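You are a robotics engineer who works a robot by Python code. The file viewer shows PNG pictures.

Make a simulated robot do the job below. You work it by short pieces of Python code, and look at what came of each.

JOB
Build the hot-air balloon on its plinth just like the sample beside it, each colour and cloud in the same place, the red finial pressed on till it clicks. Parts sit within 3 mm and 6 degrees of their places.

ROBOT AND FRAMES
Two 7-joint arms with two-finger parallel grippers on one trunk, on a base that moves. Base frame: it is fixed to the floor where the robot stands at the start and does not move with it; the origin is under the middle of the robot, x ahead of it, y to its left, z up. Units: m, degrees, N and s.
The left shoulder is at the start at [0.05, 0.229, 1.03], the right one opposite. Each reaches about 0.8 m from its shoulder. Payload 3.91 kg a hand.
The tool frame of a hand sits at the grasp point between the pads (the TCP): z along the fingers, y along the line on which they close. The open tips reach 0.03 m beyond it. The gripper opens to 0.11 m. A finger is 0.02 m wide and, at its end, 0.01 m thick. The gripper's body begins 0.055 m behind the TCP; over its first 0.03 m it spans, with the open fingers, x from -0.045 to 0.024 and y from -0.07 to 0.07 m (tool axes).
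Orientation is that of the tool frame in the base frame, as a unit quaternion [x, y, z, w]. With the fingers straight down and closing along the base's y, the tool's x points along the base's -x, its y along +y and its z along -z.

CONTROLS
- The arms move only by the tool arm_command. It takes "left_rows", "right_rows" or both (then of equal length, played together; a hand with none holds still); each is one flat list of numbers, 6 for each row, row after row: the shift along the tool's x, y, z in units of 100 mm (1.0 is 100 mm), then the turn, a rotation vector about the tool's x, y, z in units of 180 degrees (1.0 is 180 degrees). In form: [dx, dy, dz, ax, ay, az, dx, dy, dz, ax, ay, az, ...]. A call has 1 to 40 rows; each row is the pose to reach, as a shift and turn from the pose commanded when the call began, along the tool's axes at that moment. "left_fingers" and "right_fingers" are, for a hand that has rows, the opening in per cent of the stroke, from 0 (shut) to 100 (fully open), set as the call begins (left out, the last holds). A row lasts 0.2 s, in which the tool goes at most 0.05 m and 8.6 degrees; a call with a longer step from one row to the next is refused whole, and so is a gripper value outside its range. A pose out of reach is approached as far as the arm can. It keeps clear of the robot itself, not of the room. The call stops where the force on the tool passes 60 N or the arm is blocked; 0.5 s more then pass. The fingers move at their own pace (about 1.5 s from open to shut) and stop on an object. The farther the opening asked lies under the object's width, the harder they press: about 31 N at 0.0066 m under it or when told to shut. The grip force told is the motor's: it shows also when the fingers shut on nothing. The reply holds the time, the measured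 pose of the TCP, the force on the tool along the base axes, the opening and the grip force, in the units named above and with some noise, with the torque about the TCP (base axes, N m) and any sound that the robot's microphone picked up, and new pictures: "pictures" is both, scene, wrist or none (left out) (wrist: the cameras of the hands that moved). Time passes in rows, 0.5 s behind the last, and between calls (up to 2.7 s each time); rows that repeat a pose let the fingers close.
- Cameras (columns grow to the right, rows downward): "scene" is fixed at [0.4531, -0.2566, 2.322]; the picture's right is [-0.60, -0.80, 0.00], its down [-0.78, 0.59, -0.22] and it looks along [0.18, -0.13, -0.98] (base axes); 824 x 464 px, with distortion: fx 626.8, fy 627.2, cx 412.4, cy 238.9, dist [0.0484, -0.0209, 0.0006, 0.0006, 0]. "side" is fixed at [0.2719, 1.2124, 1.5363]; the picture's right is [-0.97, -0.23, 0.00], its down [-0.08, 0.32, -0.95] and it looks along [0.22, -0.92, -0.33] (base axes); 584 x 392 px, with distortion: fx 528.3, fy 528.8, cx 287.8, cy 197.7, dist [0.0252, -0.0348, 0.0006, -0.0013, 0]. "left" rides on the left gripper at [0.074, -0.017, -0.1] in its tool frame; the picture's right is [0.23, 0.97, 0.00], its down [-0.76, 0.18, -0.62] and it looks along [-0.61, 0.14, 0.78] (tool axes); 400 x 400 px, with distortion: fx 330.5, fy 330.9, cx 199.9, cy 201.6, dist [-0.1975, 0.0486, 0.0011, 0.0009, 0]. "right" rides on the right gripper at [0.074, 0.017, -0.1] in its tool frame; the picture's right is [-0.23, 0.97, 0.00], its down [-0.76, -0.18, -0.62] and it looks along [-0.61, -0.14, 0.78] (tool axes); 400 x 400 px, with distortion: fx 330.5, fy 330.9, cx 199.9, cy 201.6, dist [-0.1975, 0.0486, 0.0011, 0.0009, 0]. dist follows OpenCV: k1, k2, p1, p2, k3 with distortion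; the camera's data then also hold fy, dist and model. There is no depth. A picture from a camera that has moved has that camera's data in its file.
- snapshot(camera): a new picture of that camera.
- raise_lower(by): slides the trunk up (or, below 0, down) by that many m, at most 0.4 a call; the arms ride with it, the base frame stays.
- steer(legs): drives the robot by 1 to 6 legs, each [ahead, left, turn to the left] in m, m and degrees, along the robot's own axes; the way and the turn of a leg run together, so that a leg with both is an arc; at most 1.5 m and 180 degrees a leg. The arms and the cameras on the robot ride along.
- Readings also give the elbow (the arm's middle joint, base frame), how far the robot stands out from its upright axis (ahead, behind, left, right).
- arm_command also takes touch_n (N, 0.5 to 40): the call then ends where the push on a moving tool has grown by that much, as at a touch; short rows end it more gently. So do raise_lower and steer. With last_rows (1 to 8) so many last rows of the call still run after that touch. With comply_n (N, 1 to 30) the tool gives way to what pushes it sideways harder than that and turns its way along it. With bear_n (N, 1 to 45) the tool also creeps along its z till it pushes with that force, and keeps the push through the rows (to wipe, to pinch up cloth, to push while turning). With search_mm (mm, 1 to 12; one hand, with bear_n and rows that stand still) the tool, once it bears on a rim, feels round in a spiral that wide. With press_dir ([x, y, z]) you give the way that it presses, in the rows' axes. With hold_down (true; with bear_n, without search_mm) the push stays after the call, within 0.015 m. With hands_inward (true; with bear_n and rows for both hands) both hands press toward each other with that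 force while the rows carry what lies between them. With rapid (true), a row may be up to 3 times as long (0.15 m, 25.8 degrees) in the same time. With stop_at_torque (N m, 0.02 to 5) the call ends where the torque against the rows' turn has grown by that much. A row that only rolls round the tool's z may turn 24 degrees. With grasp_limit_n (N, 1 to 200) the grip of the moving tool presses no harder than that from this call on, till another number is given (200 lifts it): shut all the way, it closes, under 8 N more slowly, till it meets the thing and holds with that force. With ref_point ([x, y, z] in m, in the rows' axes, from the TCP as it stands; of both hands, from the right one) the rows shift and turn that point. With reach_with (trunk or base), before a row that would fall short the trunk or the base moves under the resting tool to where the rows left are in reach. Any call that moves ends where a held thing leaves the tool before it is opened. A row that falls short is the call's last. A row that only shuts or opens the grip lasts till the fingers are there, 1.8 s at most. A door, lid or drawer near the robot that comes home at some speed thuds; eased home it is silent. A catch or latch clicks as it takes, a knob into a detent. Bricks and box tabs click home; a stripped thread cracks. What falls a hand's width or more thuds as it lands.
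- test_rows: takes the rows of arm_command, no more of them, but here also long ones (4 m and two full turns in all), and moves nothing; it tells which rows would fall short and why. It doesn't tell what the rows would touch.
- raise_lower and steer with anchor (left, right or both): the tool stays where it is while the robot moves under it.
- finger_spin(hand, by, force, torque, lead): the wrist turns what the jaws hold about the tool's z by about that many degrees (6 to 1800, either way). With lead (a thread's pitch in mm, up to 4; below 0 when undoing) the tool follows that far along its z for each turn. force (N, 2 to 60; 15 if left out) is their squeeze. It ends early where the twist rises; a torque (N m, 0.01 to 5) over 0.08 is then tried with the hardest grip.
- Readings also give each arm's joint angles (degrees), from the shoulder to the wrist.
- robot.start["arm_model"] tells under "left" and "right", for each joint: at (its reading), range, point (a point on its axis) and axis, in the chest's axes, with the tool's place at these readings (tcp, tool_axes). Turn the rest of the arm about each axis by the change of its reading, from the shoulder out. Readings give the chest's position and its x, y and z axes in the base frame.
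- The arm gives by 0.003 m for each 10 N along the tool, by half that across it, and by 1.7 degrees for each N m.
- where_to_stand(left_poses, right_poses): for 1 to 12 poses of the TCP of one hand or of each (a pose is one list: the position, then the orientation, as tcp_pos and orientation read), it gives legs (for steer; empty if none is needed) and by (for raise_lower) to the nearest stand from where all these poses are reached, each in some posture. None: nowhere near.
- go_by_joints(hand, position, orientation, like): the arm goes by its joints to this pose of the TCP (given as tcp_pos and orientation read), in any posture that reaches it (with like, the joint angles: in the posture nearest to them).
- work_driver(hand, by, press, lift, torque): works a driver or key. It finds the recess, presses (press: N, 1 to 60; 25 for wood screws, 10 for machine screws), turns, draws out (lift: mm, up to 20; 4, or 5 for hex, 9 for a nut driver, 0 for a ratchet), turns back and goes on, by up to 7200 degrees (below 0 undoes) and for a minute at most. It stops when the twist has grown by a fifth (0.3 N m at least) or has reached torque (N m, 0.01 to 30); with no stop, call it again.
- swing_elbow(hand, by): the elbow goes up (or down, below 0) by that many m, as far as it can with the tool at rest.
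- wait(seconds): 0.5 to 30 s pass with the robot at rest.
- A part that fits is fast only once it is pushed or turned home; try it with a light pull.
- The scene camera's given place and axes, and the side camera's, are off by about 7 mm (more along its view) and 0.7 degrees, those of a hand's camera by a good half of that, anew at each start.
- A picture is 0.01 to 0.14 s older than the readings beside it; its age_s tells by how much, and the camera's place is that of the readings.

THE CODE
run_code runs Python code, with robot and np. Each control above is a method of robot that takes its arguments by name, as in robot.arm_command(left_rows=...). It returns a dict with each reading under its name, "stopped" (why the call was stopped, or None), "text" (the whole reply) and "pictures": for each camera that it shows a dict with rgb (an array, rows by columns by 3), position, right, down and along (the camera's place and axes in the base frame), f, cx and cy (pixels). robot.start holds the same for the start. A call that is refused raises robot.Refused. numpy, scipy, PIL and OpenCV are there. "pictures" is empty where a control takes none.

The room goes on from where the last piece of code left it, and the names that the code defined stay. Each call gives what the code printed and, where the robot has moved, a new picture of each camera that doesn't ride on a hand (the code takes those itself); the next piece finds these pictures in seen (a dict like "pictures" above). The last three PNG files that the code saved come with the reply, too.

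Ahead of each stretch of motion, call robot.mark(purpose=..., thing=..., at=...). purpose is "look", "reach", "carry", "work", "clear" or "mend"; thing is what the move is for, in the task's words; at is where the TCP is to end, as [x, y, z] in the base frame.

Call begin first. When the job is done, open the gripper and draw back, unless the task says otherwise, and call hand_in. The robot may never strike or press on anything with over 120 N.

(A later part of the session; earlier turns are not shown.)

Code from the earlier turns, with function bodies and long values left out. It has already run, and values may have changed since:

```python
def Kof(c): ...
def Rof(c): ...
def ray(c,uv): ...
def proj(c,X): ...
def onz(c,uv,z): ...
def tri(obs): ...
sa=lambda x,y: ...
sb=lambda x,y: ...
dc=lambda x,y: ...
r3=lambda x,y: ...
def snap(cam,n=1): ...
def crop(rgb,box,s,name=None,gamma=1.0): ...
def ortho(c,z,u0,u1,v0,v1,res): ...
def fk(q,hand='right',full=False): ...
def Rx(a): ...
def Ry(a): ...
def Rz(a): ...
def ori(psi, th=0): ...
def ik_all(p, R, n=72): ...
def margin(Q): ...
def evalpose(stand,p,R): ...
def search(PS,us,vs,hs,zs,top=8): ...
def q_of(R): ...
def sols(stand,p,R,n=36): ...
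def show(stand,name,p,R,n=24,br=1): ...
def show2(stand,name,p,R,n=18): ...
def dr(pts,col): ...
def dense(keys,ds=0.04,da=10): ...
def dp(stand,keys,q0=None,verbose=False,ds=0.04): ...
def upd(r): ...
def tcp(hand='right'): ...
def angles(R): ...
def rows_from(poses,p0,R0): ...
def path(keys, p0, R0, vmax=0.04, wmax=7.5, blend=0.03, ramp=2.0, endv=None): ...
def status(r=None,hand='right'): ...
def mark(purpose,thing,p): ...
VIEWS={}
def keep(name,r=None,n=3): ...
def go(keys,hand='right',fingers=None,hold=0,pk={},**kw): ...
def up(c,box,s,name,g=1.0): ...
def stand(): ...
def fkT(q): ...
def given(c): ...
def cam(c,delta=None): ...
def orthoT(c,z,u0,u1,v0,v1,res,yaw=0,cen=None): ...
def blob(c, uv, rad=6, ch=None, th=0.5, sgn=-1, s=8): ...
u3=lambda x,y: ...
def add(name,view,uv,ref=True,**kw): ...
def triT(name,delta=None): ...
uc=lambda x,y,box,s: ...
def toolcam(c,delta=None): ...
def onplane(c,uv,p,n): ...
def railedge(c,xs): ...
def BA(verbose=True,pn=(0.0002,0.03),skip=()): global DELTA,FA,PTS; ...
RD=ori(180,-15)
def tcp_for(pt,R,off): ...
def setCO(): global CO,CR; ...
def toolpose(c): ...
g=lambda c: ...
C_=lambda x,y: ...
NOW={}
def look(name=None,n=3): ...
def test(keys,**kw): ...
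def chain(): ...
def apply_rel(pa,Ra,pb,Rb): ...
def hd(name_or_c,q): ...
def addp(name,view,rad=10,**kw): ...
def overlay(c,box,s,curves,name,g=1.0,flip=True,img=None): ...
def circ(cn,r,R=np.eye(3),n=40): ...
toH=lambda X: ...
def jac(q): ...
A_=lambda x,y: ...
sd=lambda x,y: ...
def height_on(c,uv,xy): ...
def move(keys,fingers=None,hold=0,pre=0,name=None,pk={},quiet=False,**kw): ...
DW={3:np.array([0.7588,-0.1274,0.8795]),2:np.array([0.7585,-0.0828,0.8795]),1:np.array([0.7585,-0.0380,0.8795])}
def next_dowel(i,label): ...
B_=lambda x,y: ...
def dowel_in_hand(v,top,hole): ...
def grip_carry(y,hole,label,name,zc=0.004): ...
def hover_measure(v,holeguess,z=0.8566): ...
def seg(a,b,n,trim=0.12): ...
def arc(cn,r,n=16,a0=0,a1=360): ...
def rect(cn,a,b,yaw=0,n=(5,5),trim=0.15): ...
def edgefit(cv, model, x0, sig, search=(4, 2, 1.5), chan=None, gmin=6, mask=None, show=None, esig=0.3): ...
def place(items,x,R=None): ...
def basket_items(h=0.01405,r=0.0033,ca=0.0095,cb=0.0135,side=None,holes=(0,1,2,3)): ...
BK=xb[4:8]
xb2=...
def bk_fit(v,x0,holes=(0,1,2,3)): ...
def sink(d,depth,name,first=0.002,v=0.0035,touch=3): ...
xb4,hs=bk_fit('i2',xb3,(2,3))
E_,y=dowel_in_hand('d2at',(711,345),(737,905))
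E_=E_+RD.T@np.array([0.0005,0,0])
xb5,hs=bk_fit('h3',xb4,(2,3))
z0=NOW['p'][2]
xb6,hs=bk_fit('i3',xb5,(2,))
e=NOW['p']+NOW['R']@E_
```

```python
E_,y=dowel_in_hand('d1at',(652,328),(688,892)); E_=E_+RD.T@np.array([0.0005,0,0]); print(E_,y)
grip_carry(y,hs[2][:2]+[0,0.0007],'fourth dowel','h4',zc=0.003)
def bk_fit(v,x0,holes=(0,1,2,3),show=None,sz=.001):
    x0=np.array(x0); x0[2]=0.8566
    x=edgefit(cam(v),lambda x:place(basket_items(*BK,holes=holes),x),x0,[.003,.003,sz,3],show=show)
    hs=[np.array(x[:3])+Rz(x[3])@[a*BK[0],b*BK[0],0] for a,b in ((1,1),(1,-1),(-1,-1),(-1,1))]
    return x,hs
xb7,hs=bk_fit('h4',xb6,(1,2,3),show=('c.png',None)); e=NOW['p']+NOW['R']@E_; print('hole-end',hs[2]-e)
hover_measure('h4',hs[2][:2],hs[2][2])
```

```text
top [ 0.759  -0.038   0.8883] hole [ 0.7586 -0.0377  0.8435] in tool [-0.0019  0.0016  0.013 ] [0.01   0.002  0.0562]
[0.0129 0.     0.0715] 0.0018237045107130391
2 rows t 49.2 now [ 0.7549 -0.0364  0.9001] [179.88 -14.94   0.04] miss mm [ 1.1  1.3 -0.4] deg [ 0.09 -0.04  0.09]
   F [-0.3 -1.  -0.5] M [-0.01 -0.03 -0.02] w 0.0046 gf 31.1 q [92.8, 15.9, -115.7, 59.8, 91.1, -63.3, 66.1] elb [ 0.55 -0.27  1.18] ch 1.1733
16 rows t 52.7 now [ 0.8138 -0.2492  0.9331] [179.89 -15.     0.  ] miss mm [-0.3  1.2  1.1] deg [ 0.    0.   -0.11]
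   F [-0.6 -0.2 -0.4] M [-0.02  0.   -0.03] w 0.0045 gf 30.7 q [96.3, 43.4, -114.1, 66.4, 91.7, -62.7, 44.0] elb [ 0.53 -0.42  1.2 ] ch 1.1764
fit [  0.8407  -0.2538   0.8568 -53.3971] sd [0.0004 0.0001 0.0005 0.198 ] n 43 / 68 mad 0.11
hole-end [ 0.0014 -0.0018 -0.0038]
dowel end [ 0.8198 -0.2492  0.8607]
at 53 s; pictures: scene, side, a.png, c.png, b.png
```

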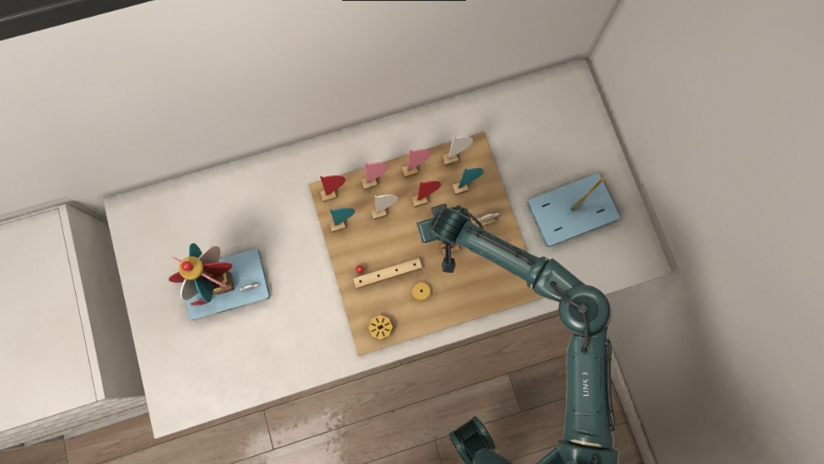

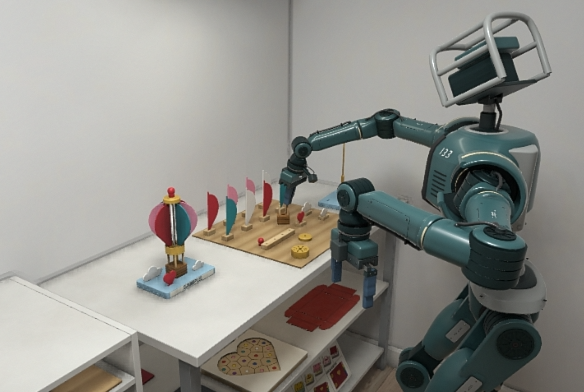

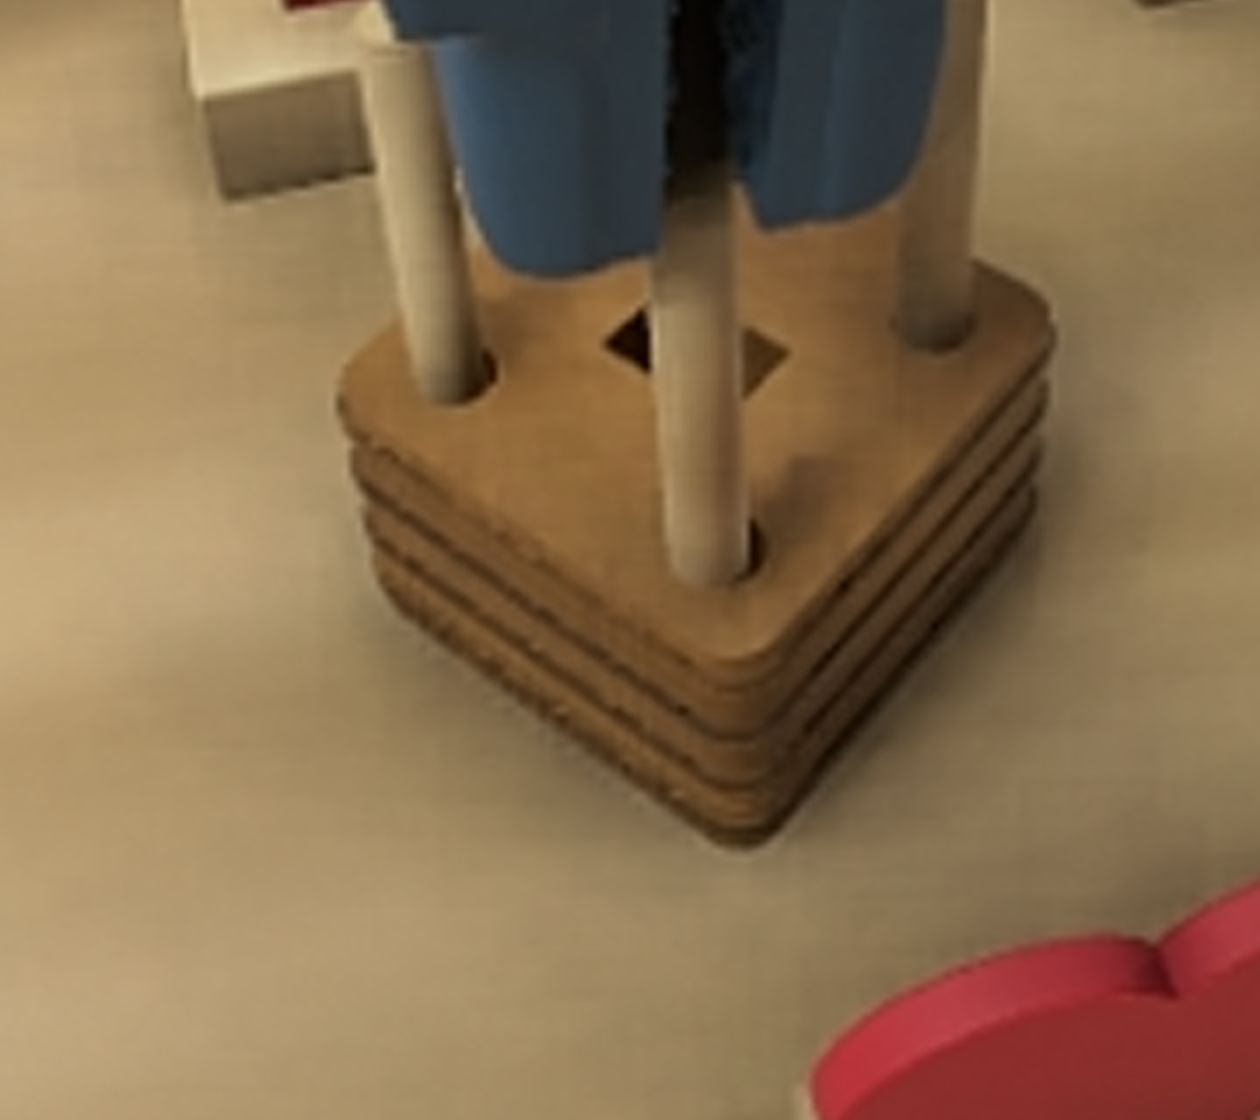

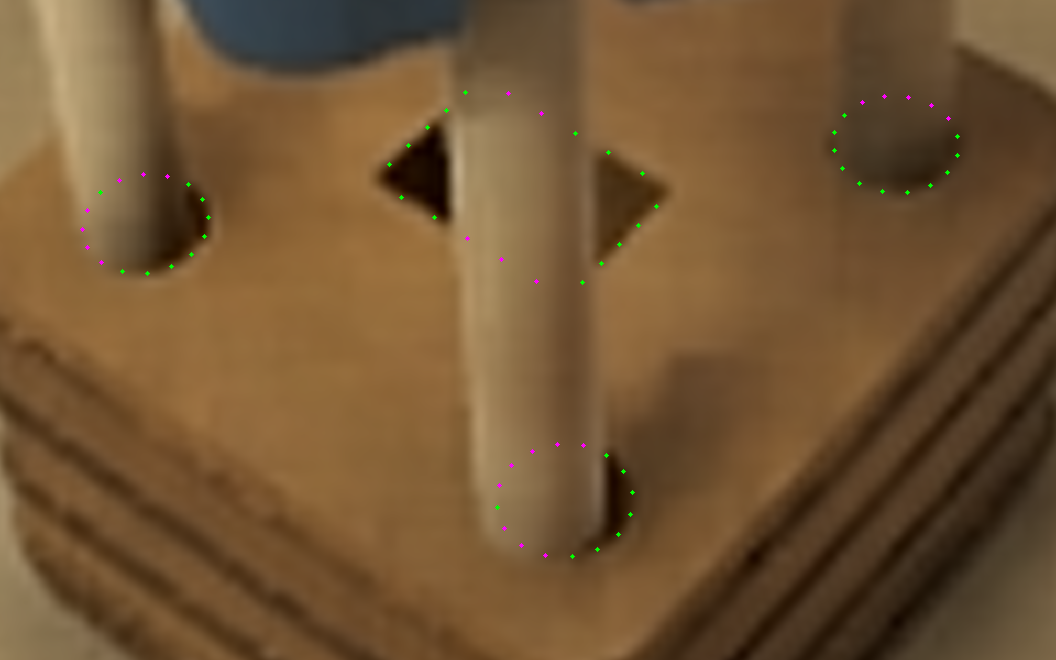

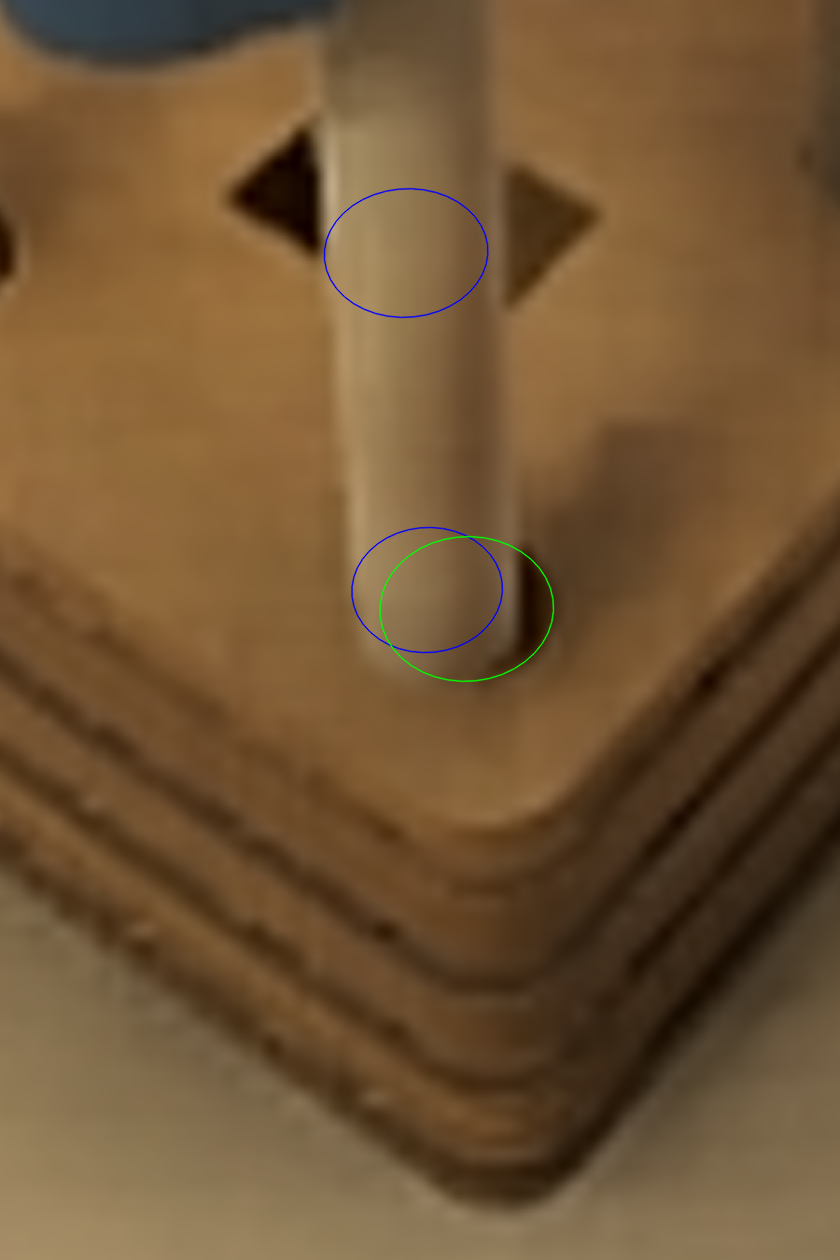

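```python
E_=E_+RD.T@np.array([-0.0009,-0.0002,-0.0004])
p,R=NOW['p'],NOW['R']; d=np.array([0.0022,-0.0019,0])
mark('carry','fourth dowel into the basket',p+d-[0,0,0.024])
r=move([(p+d-[0,0,0.0018],R)],name='h4b',pk=dict(vmax=0.0018,ramp=0))
xb8,hs=bk_fit('h4b',xb7,(1,2,3)); e=NOW['p']+NOW['R']@E_; print('hole-end',hs[2]-e)
hover_measure('h4b',hs[2][:2],hs[2][2])
```

```text
2 rows t 53.6 now [ 0.8153 -0.2511  0.9305] [179.97 -15.02   0.01] miss mm [-0.7  0.  -0.8] deg [ 0.01 -0.02  0.08]
   F [-0.5 -0.7  0.3] M [0.   0.02 0.01] w 0.0045 gf 31.5 q [98.2, 42.8, -117.2, 65.8, 94.3, -61.7, 43.1] elb [ 0.53 -0.42  1.2 ] ch 1.1708
fit [  0.84   -0.254   0.856 -53.3  ] sd [0.0003 0.0001 0.0004 0.1751] n 46 / 68 mad 0.1
hole-end [ 0.      0.0001 -0.0016]
dowel end [ 0.8205 -0.2512  0.8577]
at 54 s; pictures: scene, side, b.png
```

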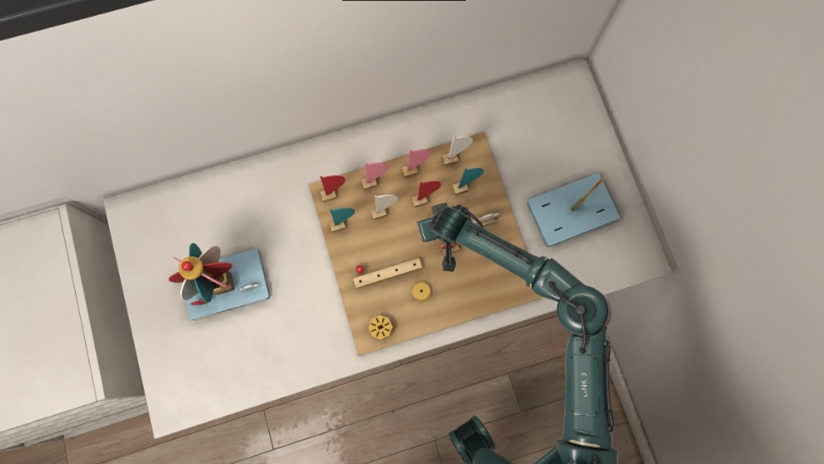

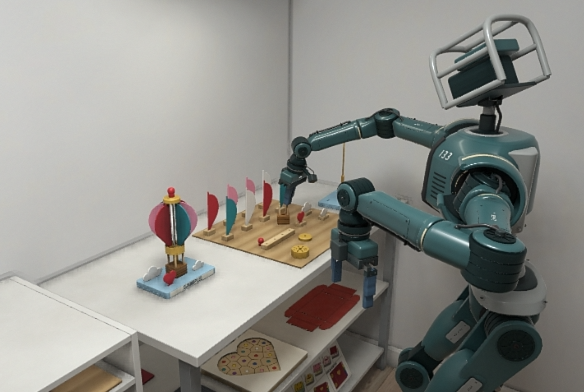

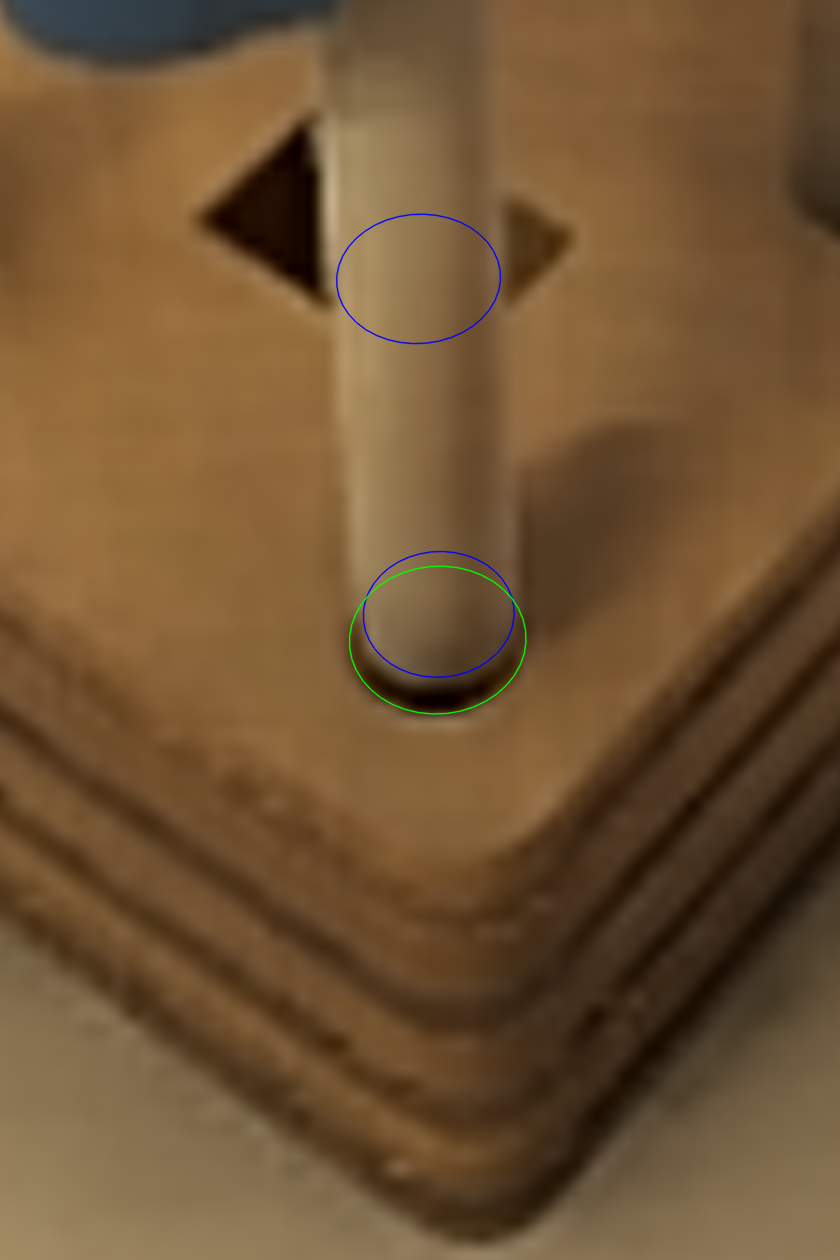

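```python
z0=NOW['p'][2]
r=sink((-0.0003,-0.0003),0.0255,'i4',first=0.002); print('went',z0-NOW['p'][2])
xb9,hs=bk_fit('i4',xb8,(1,2,3),show=('c.png',None)); e=NOW['p']+NOW['R']@E_; print('hole-end',hs[2]-e)
def T3(obs): return tri([(cam(v),uv) for v,uv in obs])
print('heart notch',*T3([('d4pre',u3(1060,704)),('d4at',u3(1112,566)),('in1',u3(889,847))]))
print('heart holder FL top',*T3([('d4pre',u3(971,883)),('d4at',u3(1016,778)),('in1',u3(835,954))]))
print('heart holder FL bot',*T3([('d4pre',u3(966,910)),('d4at',u3(1007,810)),('in1',u3(834,974))]))
print('rack FR top',*T3([('d4pre',u3(728,1012)),('d4at',u3(737,908)),('d3at',u3(978,827))]))
print('rack FR bot',*T3([('d4pre',u3(726,1049)),('d4at',u3(734,964)),('d3at',u3(962,881))]))
up(VIEWS['i4'],(0,0,400,400),3,'a.png')
```

```text
9 rows t 56.1 now [ 0.8164 -0.253   0.9081] [179.94 -14.99  -0.01] miss mm [ 1.3 -1.6  3.1] deg [-0.02  0.03 -0.03]
   F [-1.   0.3 -0.3] M [-0.01 -0.01 -0.01] w 0.0045 gf 31.4 q [95.2, 42.2, -116.9, 64.5, 93.4, -59.5, 43.3] elb [ 0.53 -0.41  1.19] ch 1.1709
    ["stopped in row 9 (right hand): the force on the tool changed by as much as was asked; the commanded pose now lies on the row's line, as far along as the tool got"]
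went 0.022437428297427675
fit [  0.8405  -0.256    0.8564 -52.3979] sd [0.0003 0.0001 0.0004 0.1839] n 29 / 68 mad 0.12
hole-end [-0.0005 -0.0003  0.0212]
heart notch [ 0.7778 -0.2692  0.8687] [array([-0.8,  0. ]), array([ 0.7, -0.1]), array([ 0.1, -0. ])]
heart holder FL top [ 0.7707 -0.2533  0.8255] [array([-1. ,  1.2]), array([ 1.4, -0. ]), array([-0.1, -0.8])]
heart holder FL bot [ 0.7688 -0.2527  0.8175] [array([-0.9,  0.9]), array([ 0.4, -0.7]), array([ 0.3, -0.2])]
rack FR top [ 0.7473 -0.1865  0.8423] [array([-0.2,  0. ]), array([ 0.1, -0.3]), array([0.1, 0.3])]
rack FR bot [ 0.7472 -0.1866  0.8273] [array([-0.1, -0.6]), array([-0. ,  0.7]), array([ 0.2, -0.1])]
at 56 s; pictures: scene, side, c.png, a.png
```

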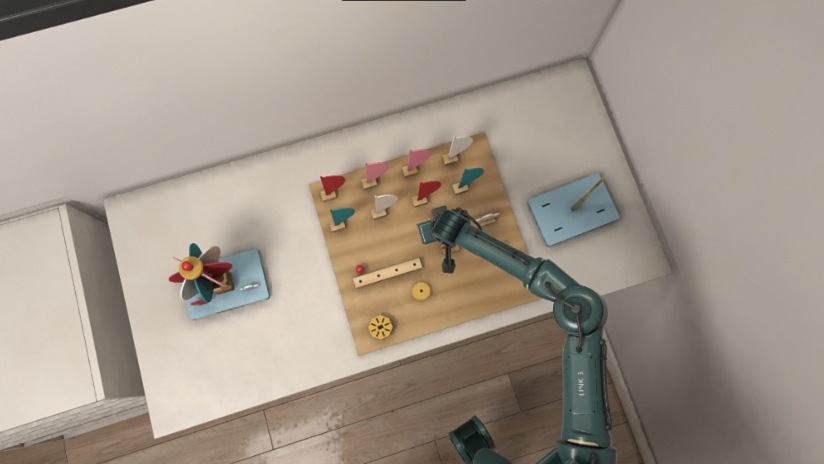

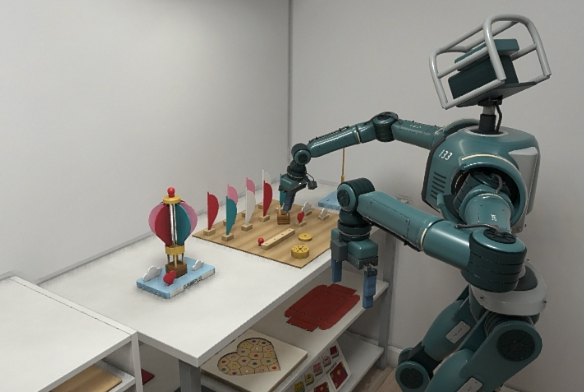

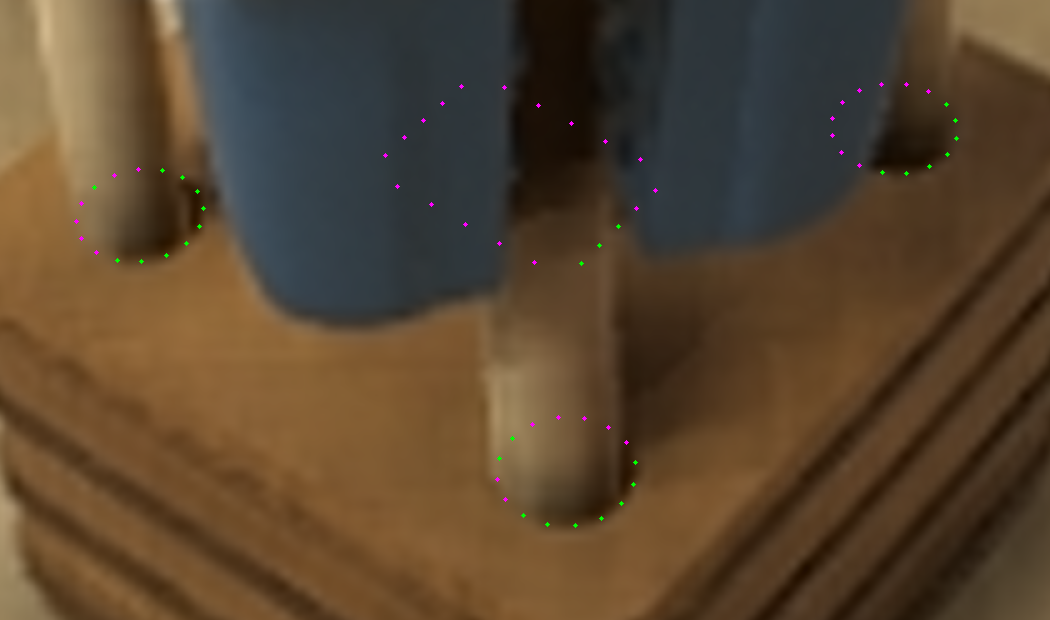

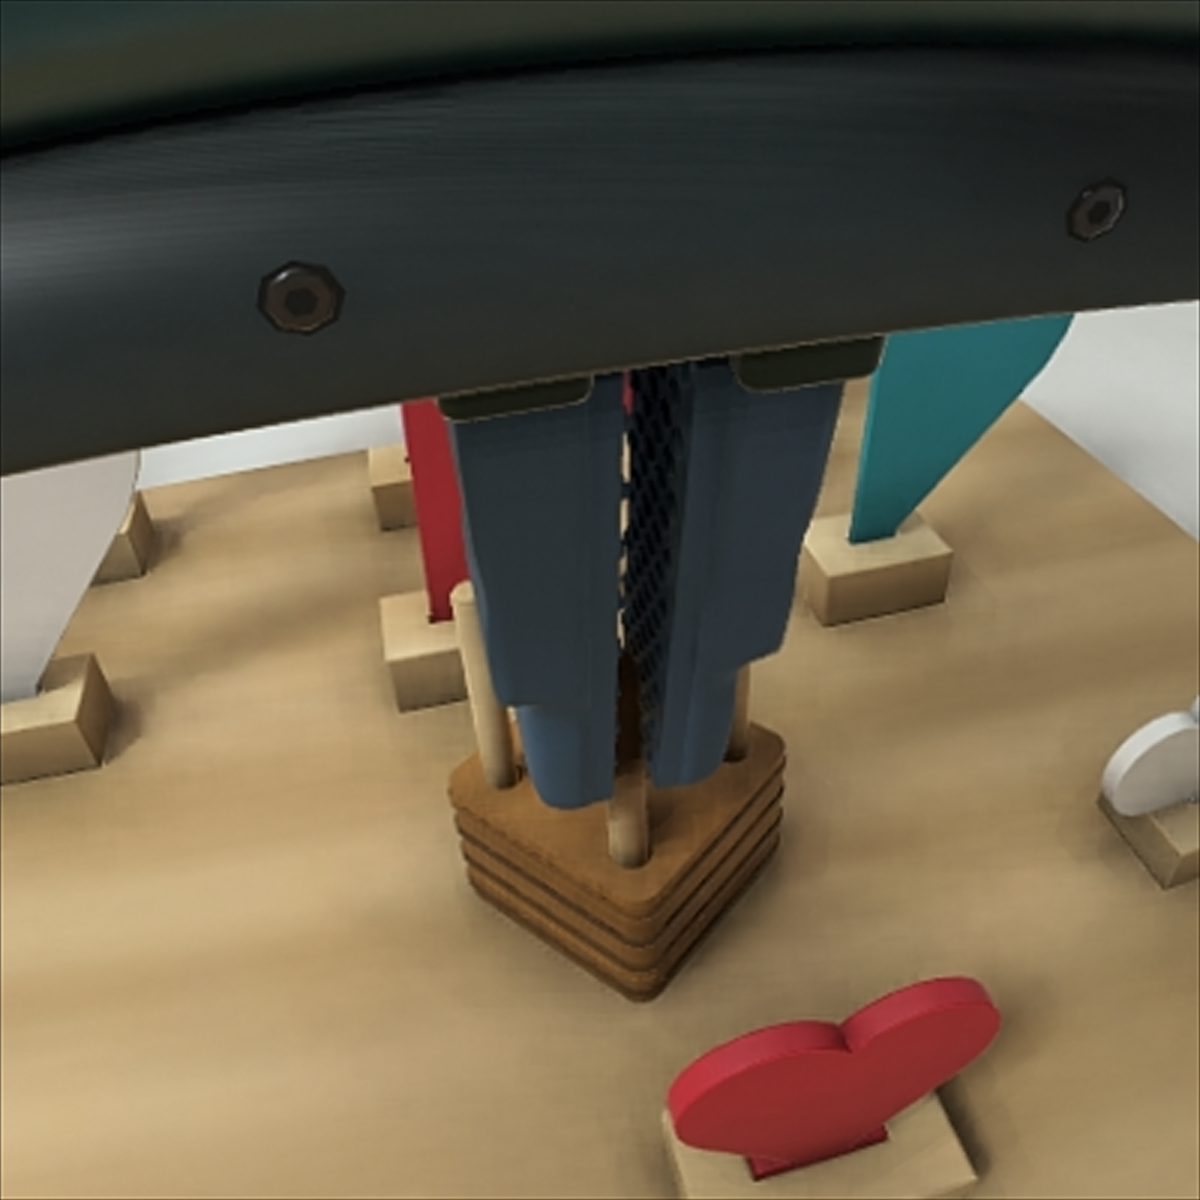

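```python
RB=ori(127.5,-43); gp=np.array([0.8405,-0.2555,0.849]); pgB=tcp_for(gp,RB,[0,0,0.017]); zt=RB[:,2]
p,R=NOW['p'],NOW['R']
RM=ori(184,-43); mast=np.array([0.772,-0.588])
pm=tcp_for([*mast,1.12],RM,[0,0,0.017])
test([(p+[0,0,0.035],R),(pgB-0.09*zt,RB),(pgB,RB),(pgB+[0,0,0.06],RB),(np.array([0.74,-0.33,1.04]),ori(150,-43)),(pm,RM),(pm-[0,0,0.255],RM)],vmax=0.04)
mark('clear','dowel in the basket',p+[0,0,0.035])
move([(p+[0,0,0.035],R)],fingers=11,pre=2,pk=dict(vmax=0.02,ramp=1.0))
mark('reach','basket',pgB)
move([(pgB-0.09*zt+[0,0,0.012],RB),(pgB-0.05*zt,RB)],fingers=53,name='bpre',pk=dict(vmax=0.024,wmax=7.5,blend=0.012))
up(VIEWS['bpre'],(0,0,400,400),3,'a.png')
```

```text
31 rows: every row is in reach
5 rows t 57.8 now [ 0.8167 -0.2523  0.9424] [180.33 -14.91   0.05] miss mm [ 0.3  0.7 -0.7] deg [0.06 0.09 0.39]
   F [-0.2 -0.3  1. ] M [-0.    0.03 -0.01] w 0.0123 gf 0.1 q [98.6, 43.6, -115.3, 66.2, 93.5, -63.6, 42.3] elb [ 0.53 -0.42  1.2 ] ch 1.1709
12 rows t 60.7 now [ 0.8128 -0.2221  0.8985] [127.34 -43.48   0.06] miss mm [ 0.2 -2.9  0.5] deg [-0.35 -0.34 -0.16]
   F [-0.  -0.8 -0.5] M [ 0.03 -0.01 -0.03] w 0.0585 gf 0.0 q [91.4, 23.5, -123.3, 60.4, 66.1, -79.4, 118.8] elb [ 0.55 -0.31  1.17] ch 1.1703
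at 61 s; pictures: scene, side, a.png
```

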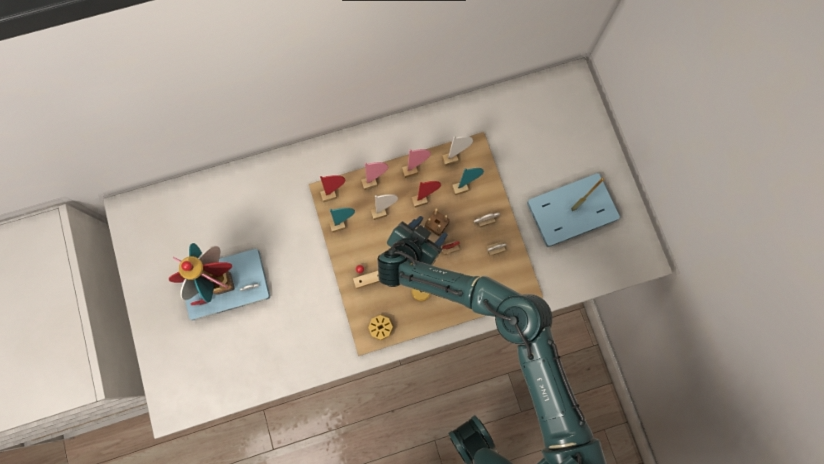

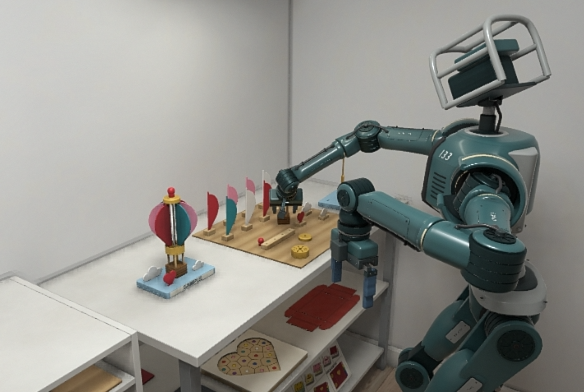

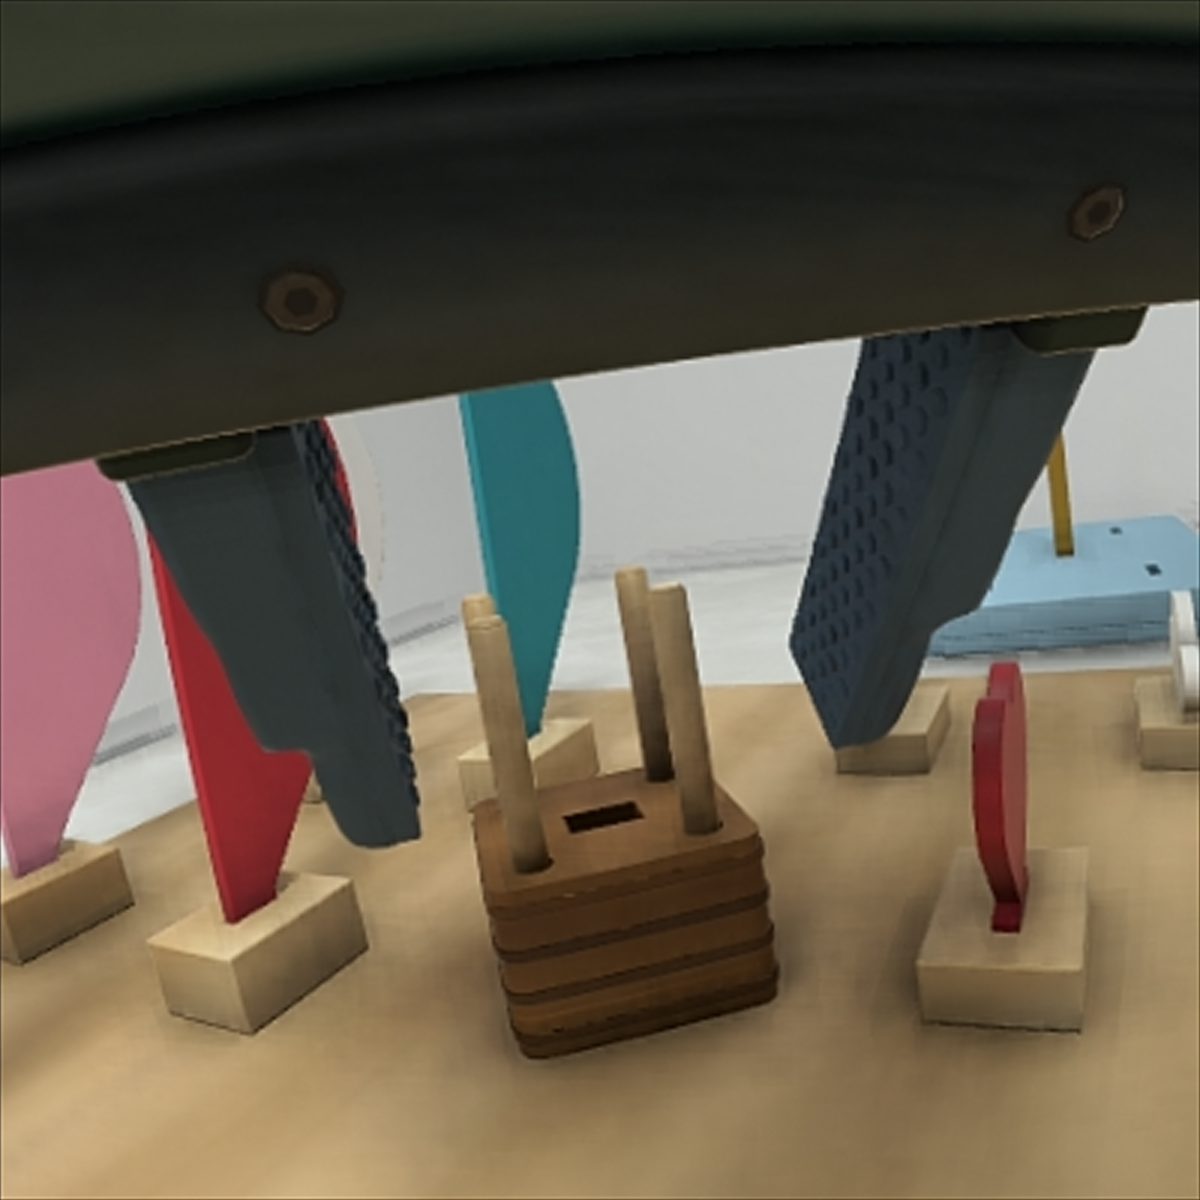

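```python
def rsq(h,rc,z=0,n=7,na=3,sides=(0,1,2,3),corners=(0,1,2,3)):
    it=[]
    for k in range(4):
        Rk=Rz(90*k)
        if k in sides:
            a,t=seg([h,-h+rc,z],[h,h-rc,z],n,0.05); it.append((a@Rk.T,t@Rk.T,0))
        if k in corners:
            a,t=arc([h-rc,h-rc,z],rc,na,20,70); it.append((a@Rk.T,t@Rk.T,0))
    return it
# outer size from the steep view
xo=edgefit(cam('h2'),lambda x:place(rsq(x[0],x[1],sides=(1,),corners=(1,3))+rsq(x[2],x[1],z=x[3],sides=(2,3),corners=(2,)),xb2),[0.022,0.005,0.022,-0.030],[.001,.002,0,.002],show=('b.png',None),search=(3,2,1.5))
def side_items(h=0.022,H=0.030):
    it=[(*s_,1) for s_ in rect(np.zeros(3),BK[2],BK[3],n=(7,4))]
    it+=[(*arc([-BK[0],s*BK[0],0],BK[1],7,120,240),1) for s in (1,-1)]
    it+=rsq(h,0.005,-H,sides=(2,),corners=(1,2),n=12)+rsq(h,0.005,0,sides=(0,1,3),corners=(),n=6)
    return it
xs=edgefit(cam('bpre'),lambda x:place(side_items(*x[4:6]),x),[0.8405,-0.2558,0.8566,-52.5,xo[0],-xo[3]],[.003,.003,.002,2,0,0.001],show=('a.png',None),search=(5,3,2,1.5))
p,R=NOW['p'],NOW['R']; print(R.T@(xs[:3]-p))
```

```text
fit [ 0.0219  0.004   0.022  -0.0292] sd [0.0001 0.0003 0.     0.0002] n 25 / 30 mad 0.09
fit [  0.8403  -0.2557   0.8564 -52.5366   0.0219   0.0297] sd [0.0002 0.0004 0.0002 0.2281 0.     0.0001] n 70 / 72 mad 0.1
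[-0.0025  0.0014  0.0603]
at 61 s; pictures: b.png, a.png
```

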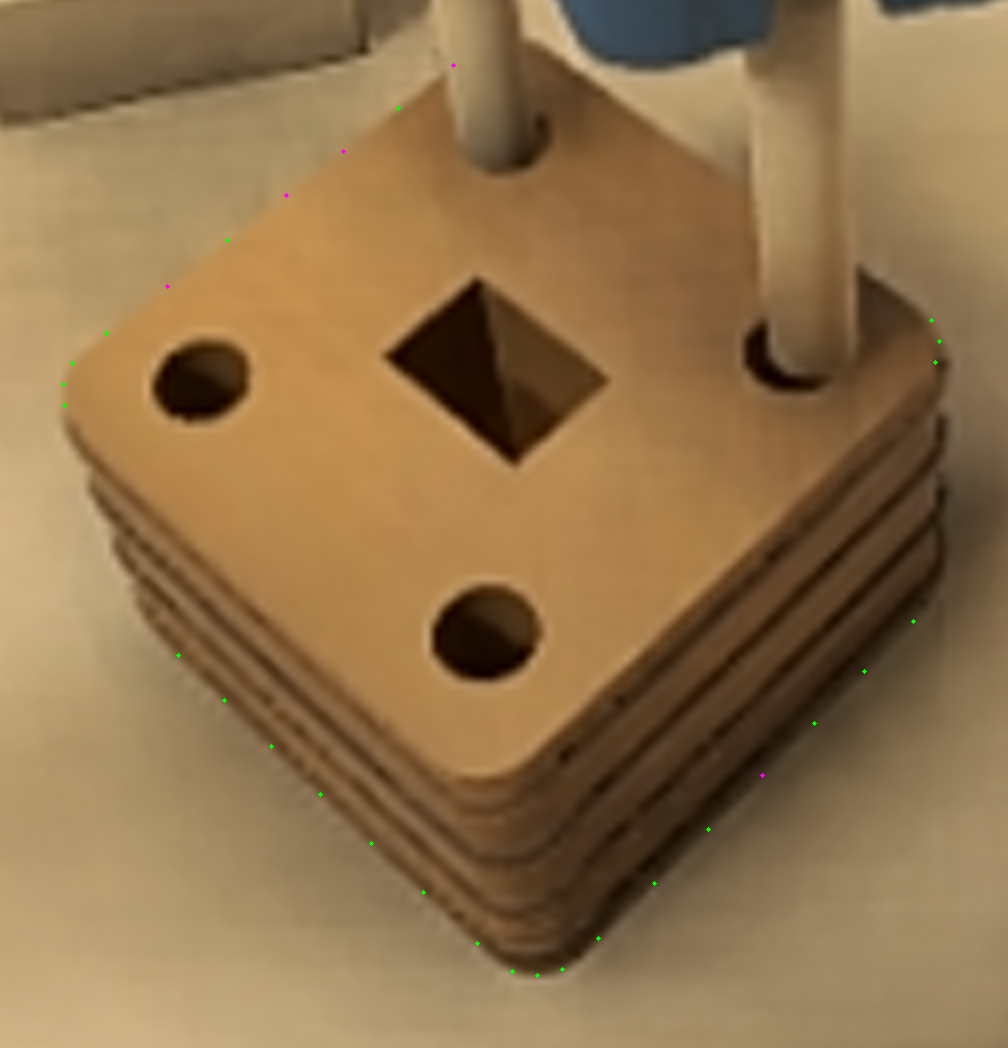

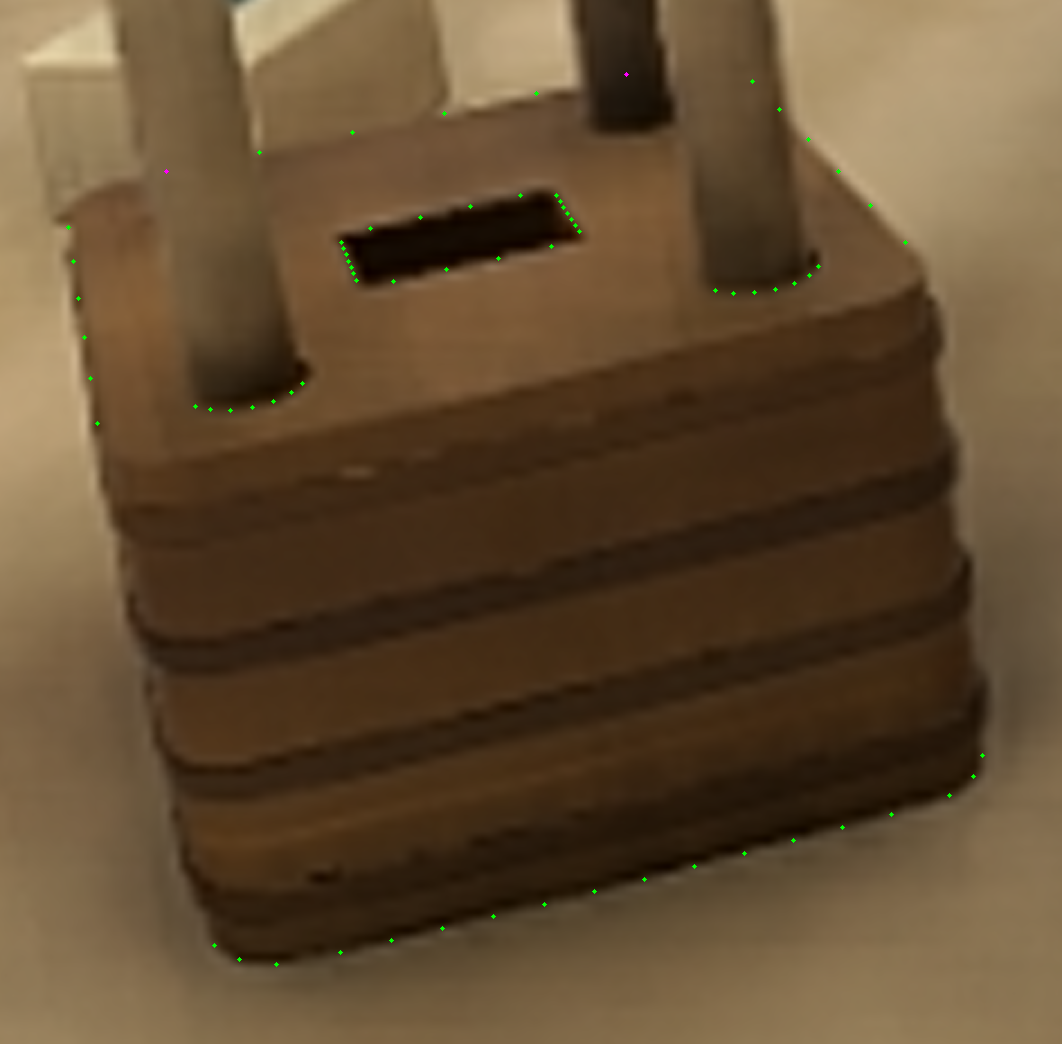

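```python
gp=np.array([xs[0],xs[1],0.849]); pgB=tcp_for(gp,RB,[0,0,0.017])
mark('reach','basket',pgB)
move([(pgB,RB)],name='bat',pk=dict(vmax=0.015,ramp=1.5))
SI=(0.0219,0.0297)
xs=edgefit(cam('bat'),lambda x:place(side_items(*SI),x),xs[:4],[.003,.003,.002,2],search=(5,3,2,1.5))
p,R=NOW['p'],NOW['R']; o=R.T@(xs[:3]-[0,0,0.0076]-p); print(o)
if abs(o[1])<0.003:
    move([(p+R@[0,o[1],0],R)],fingers=0,hold=2,name='bgrip')
    xs=edgefit(cam('bgrip'),lambda x:place(side_items(*SI),x),xs[:4],[.003,.003,.002,2],search=(5,3,2,1.5),show=('b.png',None))
up(NOW['c'],(0,0,400,400),3,'a.png')
```

```text
5 rows t 62.0 now [ 0.8327 -0.2441  0.8611] [127.4  -43.11  -0.2 ] miss mm [-0.6  2.4 -0.4] deg [-0.21  0.09 -0.1 ]
   F [-0.6  0.3  0.1] M [-0.01  0.02  0.01] w 0.0585 gf 0.1 q [85.5, 22.4, -122.6, 50.4, 65.2, -73.6, 114.3] elb [ 0.55 -0.31  1.14] ch 1.1703
fit [  0.8399  -0.2545   0.8564 -52.8265] sd [0.0001 0.0001 0.0001 0.2351] n 67 / 72 mad 0.1
[-0.0008 -0.0006  0.0177]
3 rows t 63.6 now [ 0.8328 -0.2434  0.8633] [127.39 -42.85   0.03] miss mm [0.6 1.1 2.2] deg [ 0.35 -0.02 -0.  ]
   F [ 0.3 -0.3 -0.4] M [ 0.01 -0.01 -0.02] w 0.0434 gf 30.4 q [86.8, 22.3, -124.9, 51.2, 67.1, -72.7, 114.9] elb [ 0.55 -0.31  1.14] ch 1.1694
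fit [  0.8405  -0.2534   0.8577 -53.0754] sd [0.0001 0.0001 0.0001 0.2291] n 68 / 72 mad 0.19
at 64 s; pictures: scene, side, b.png, a.png
```

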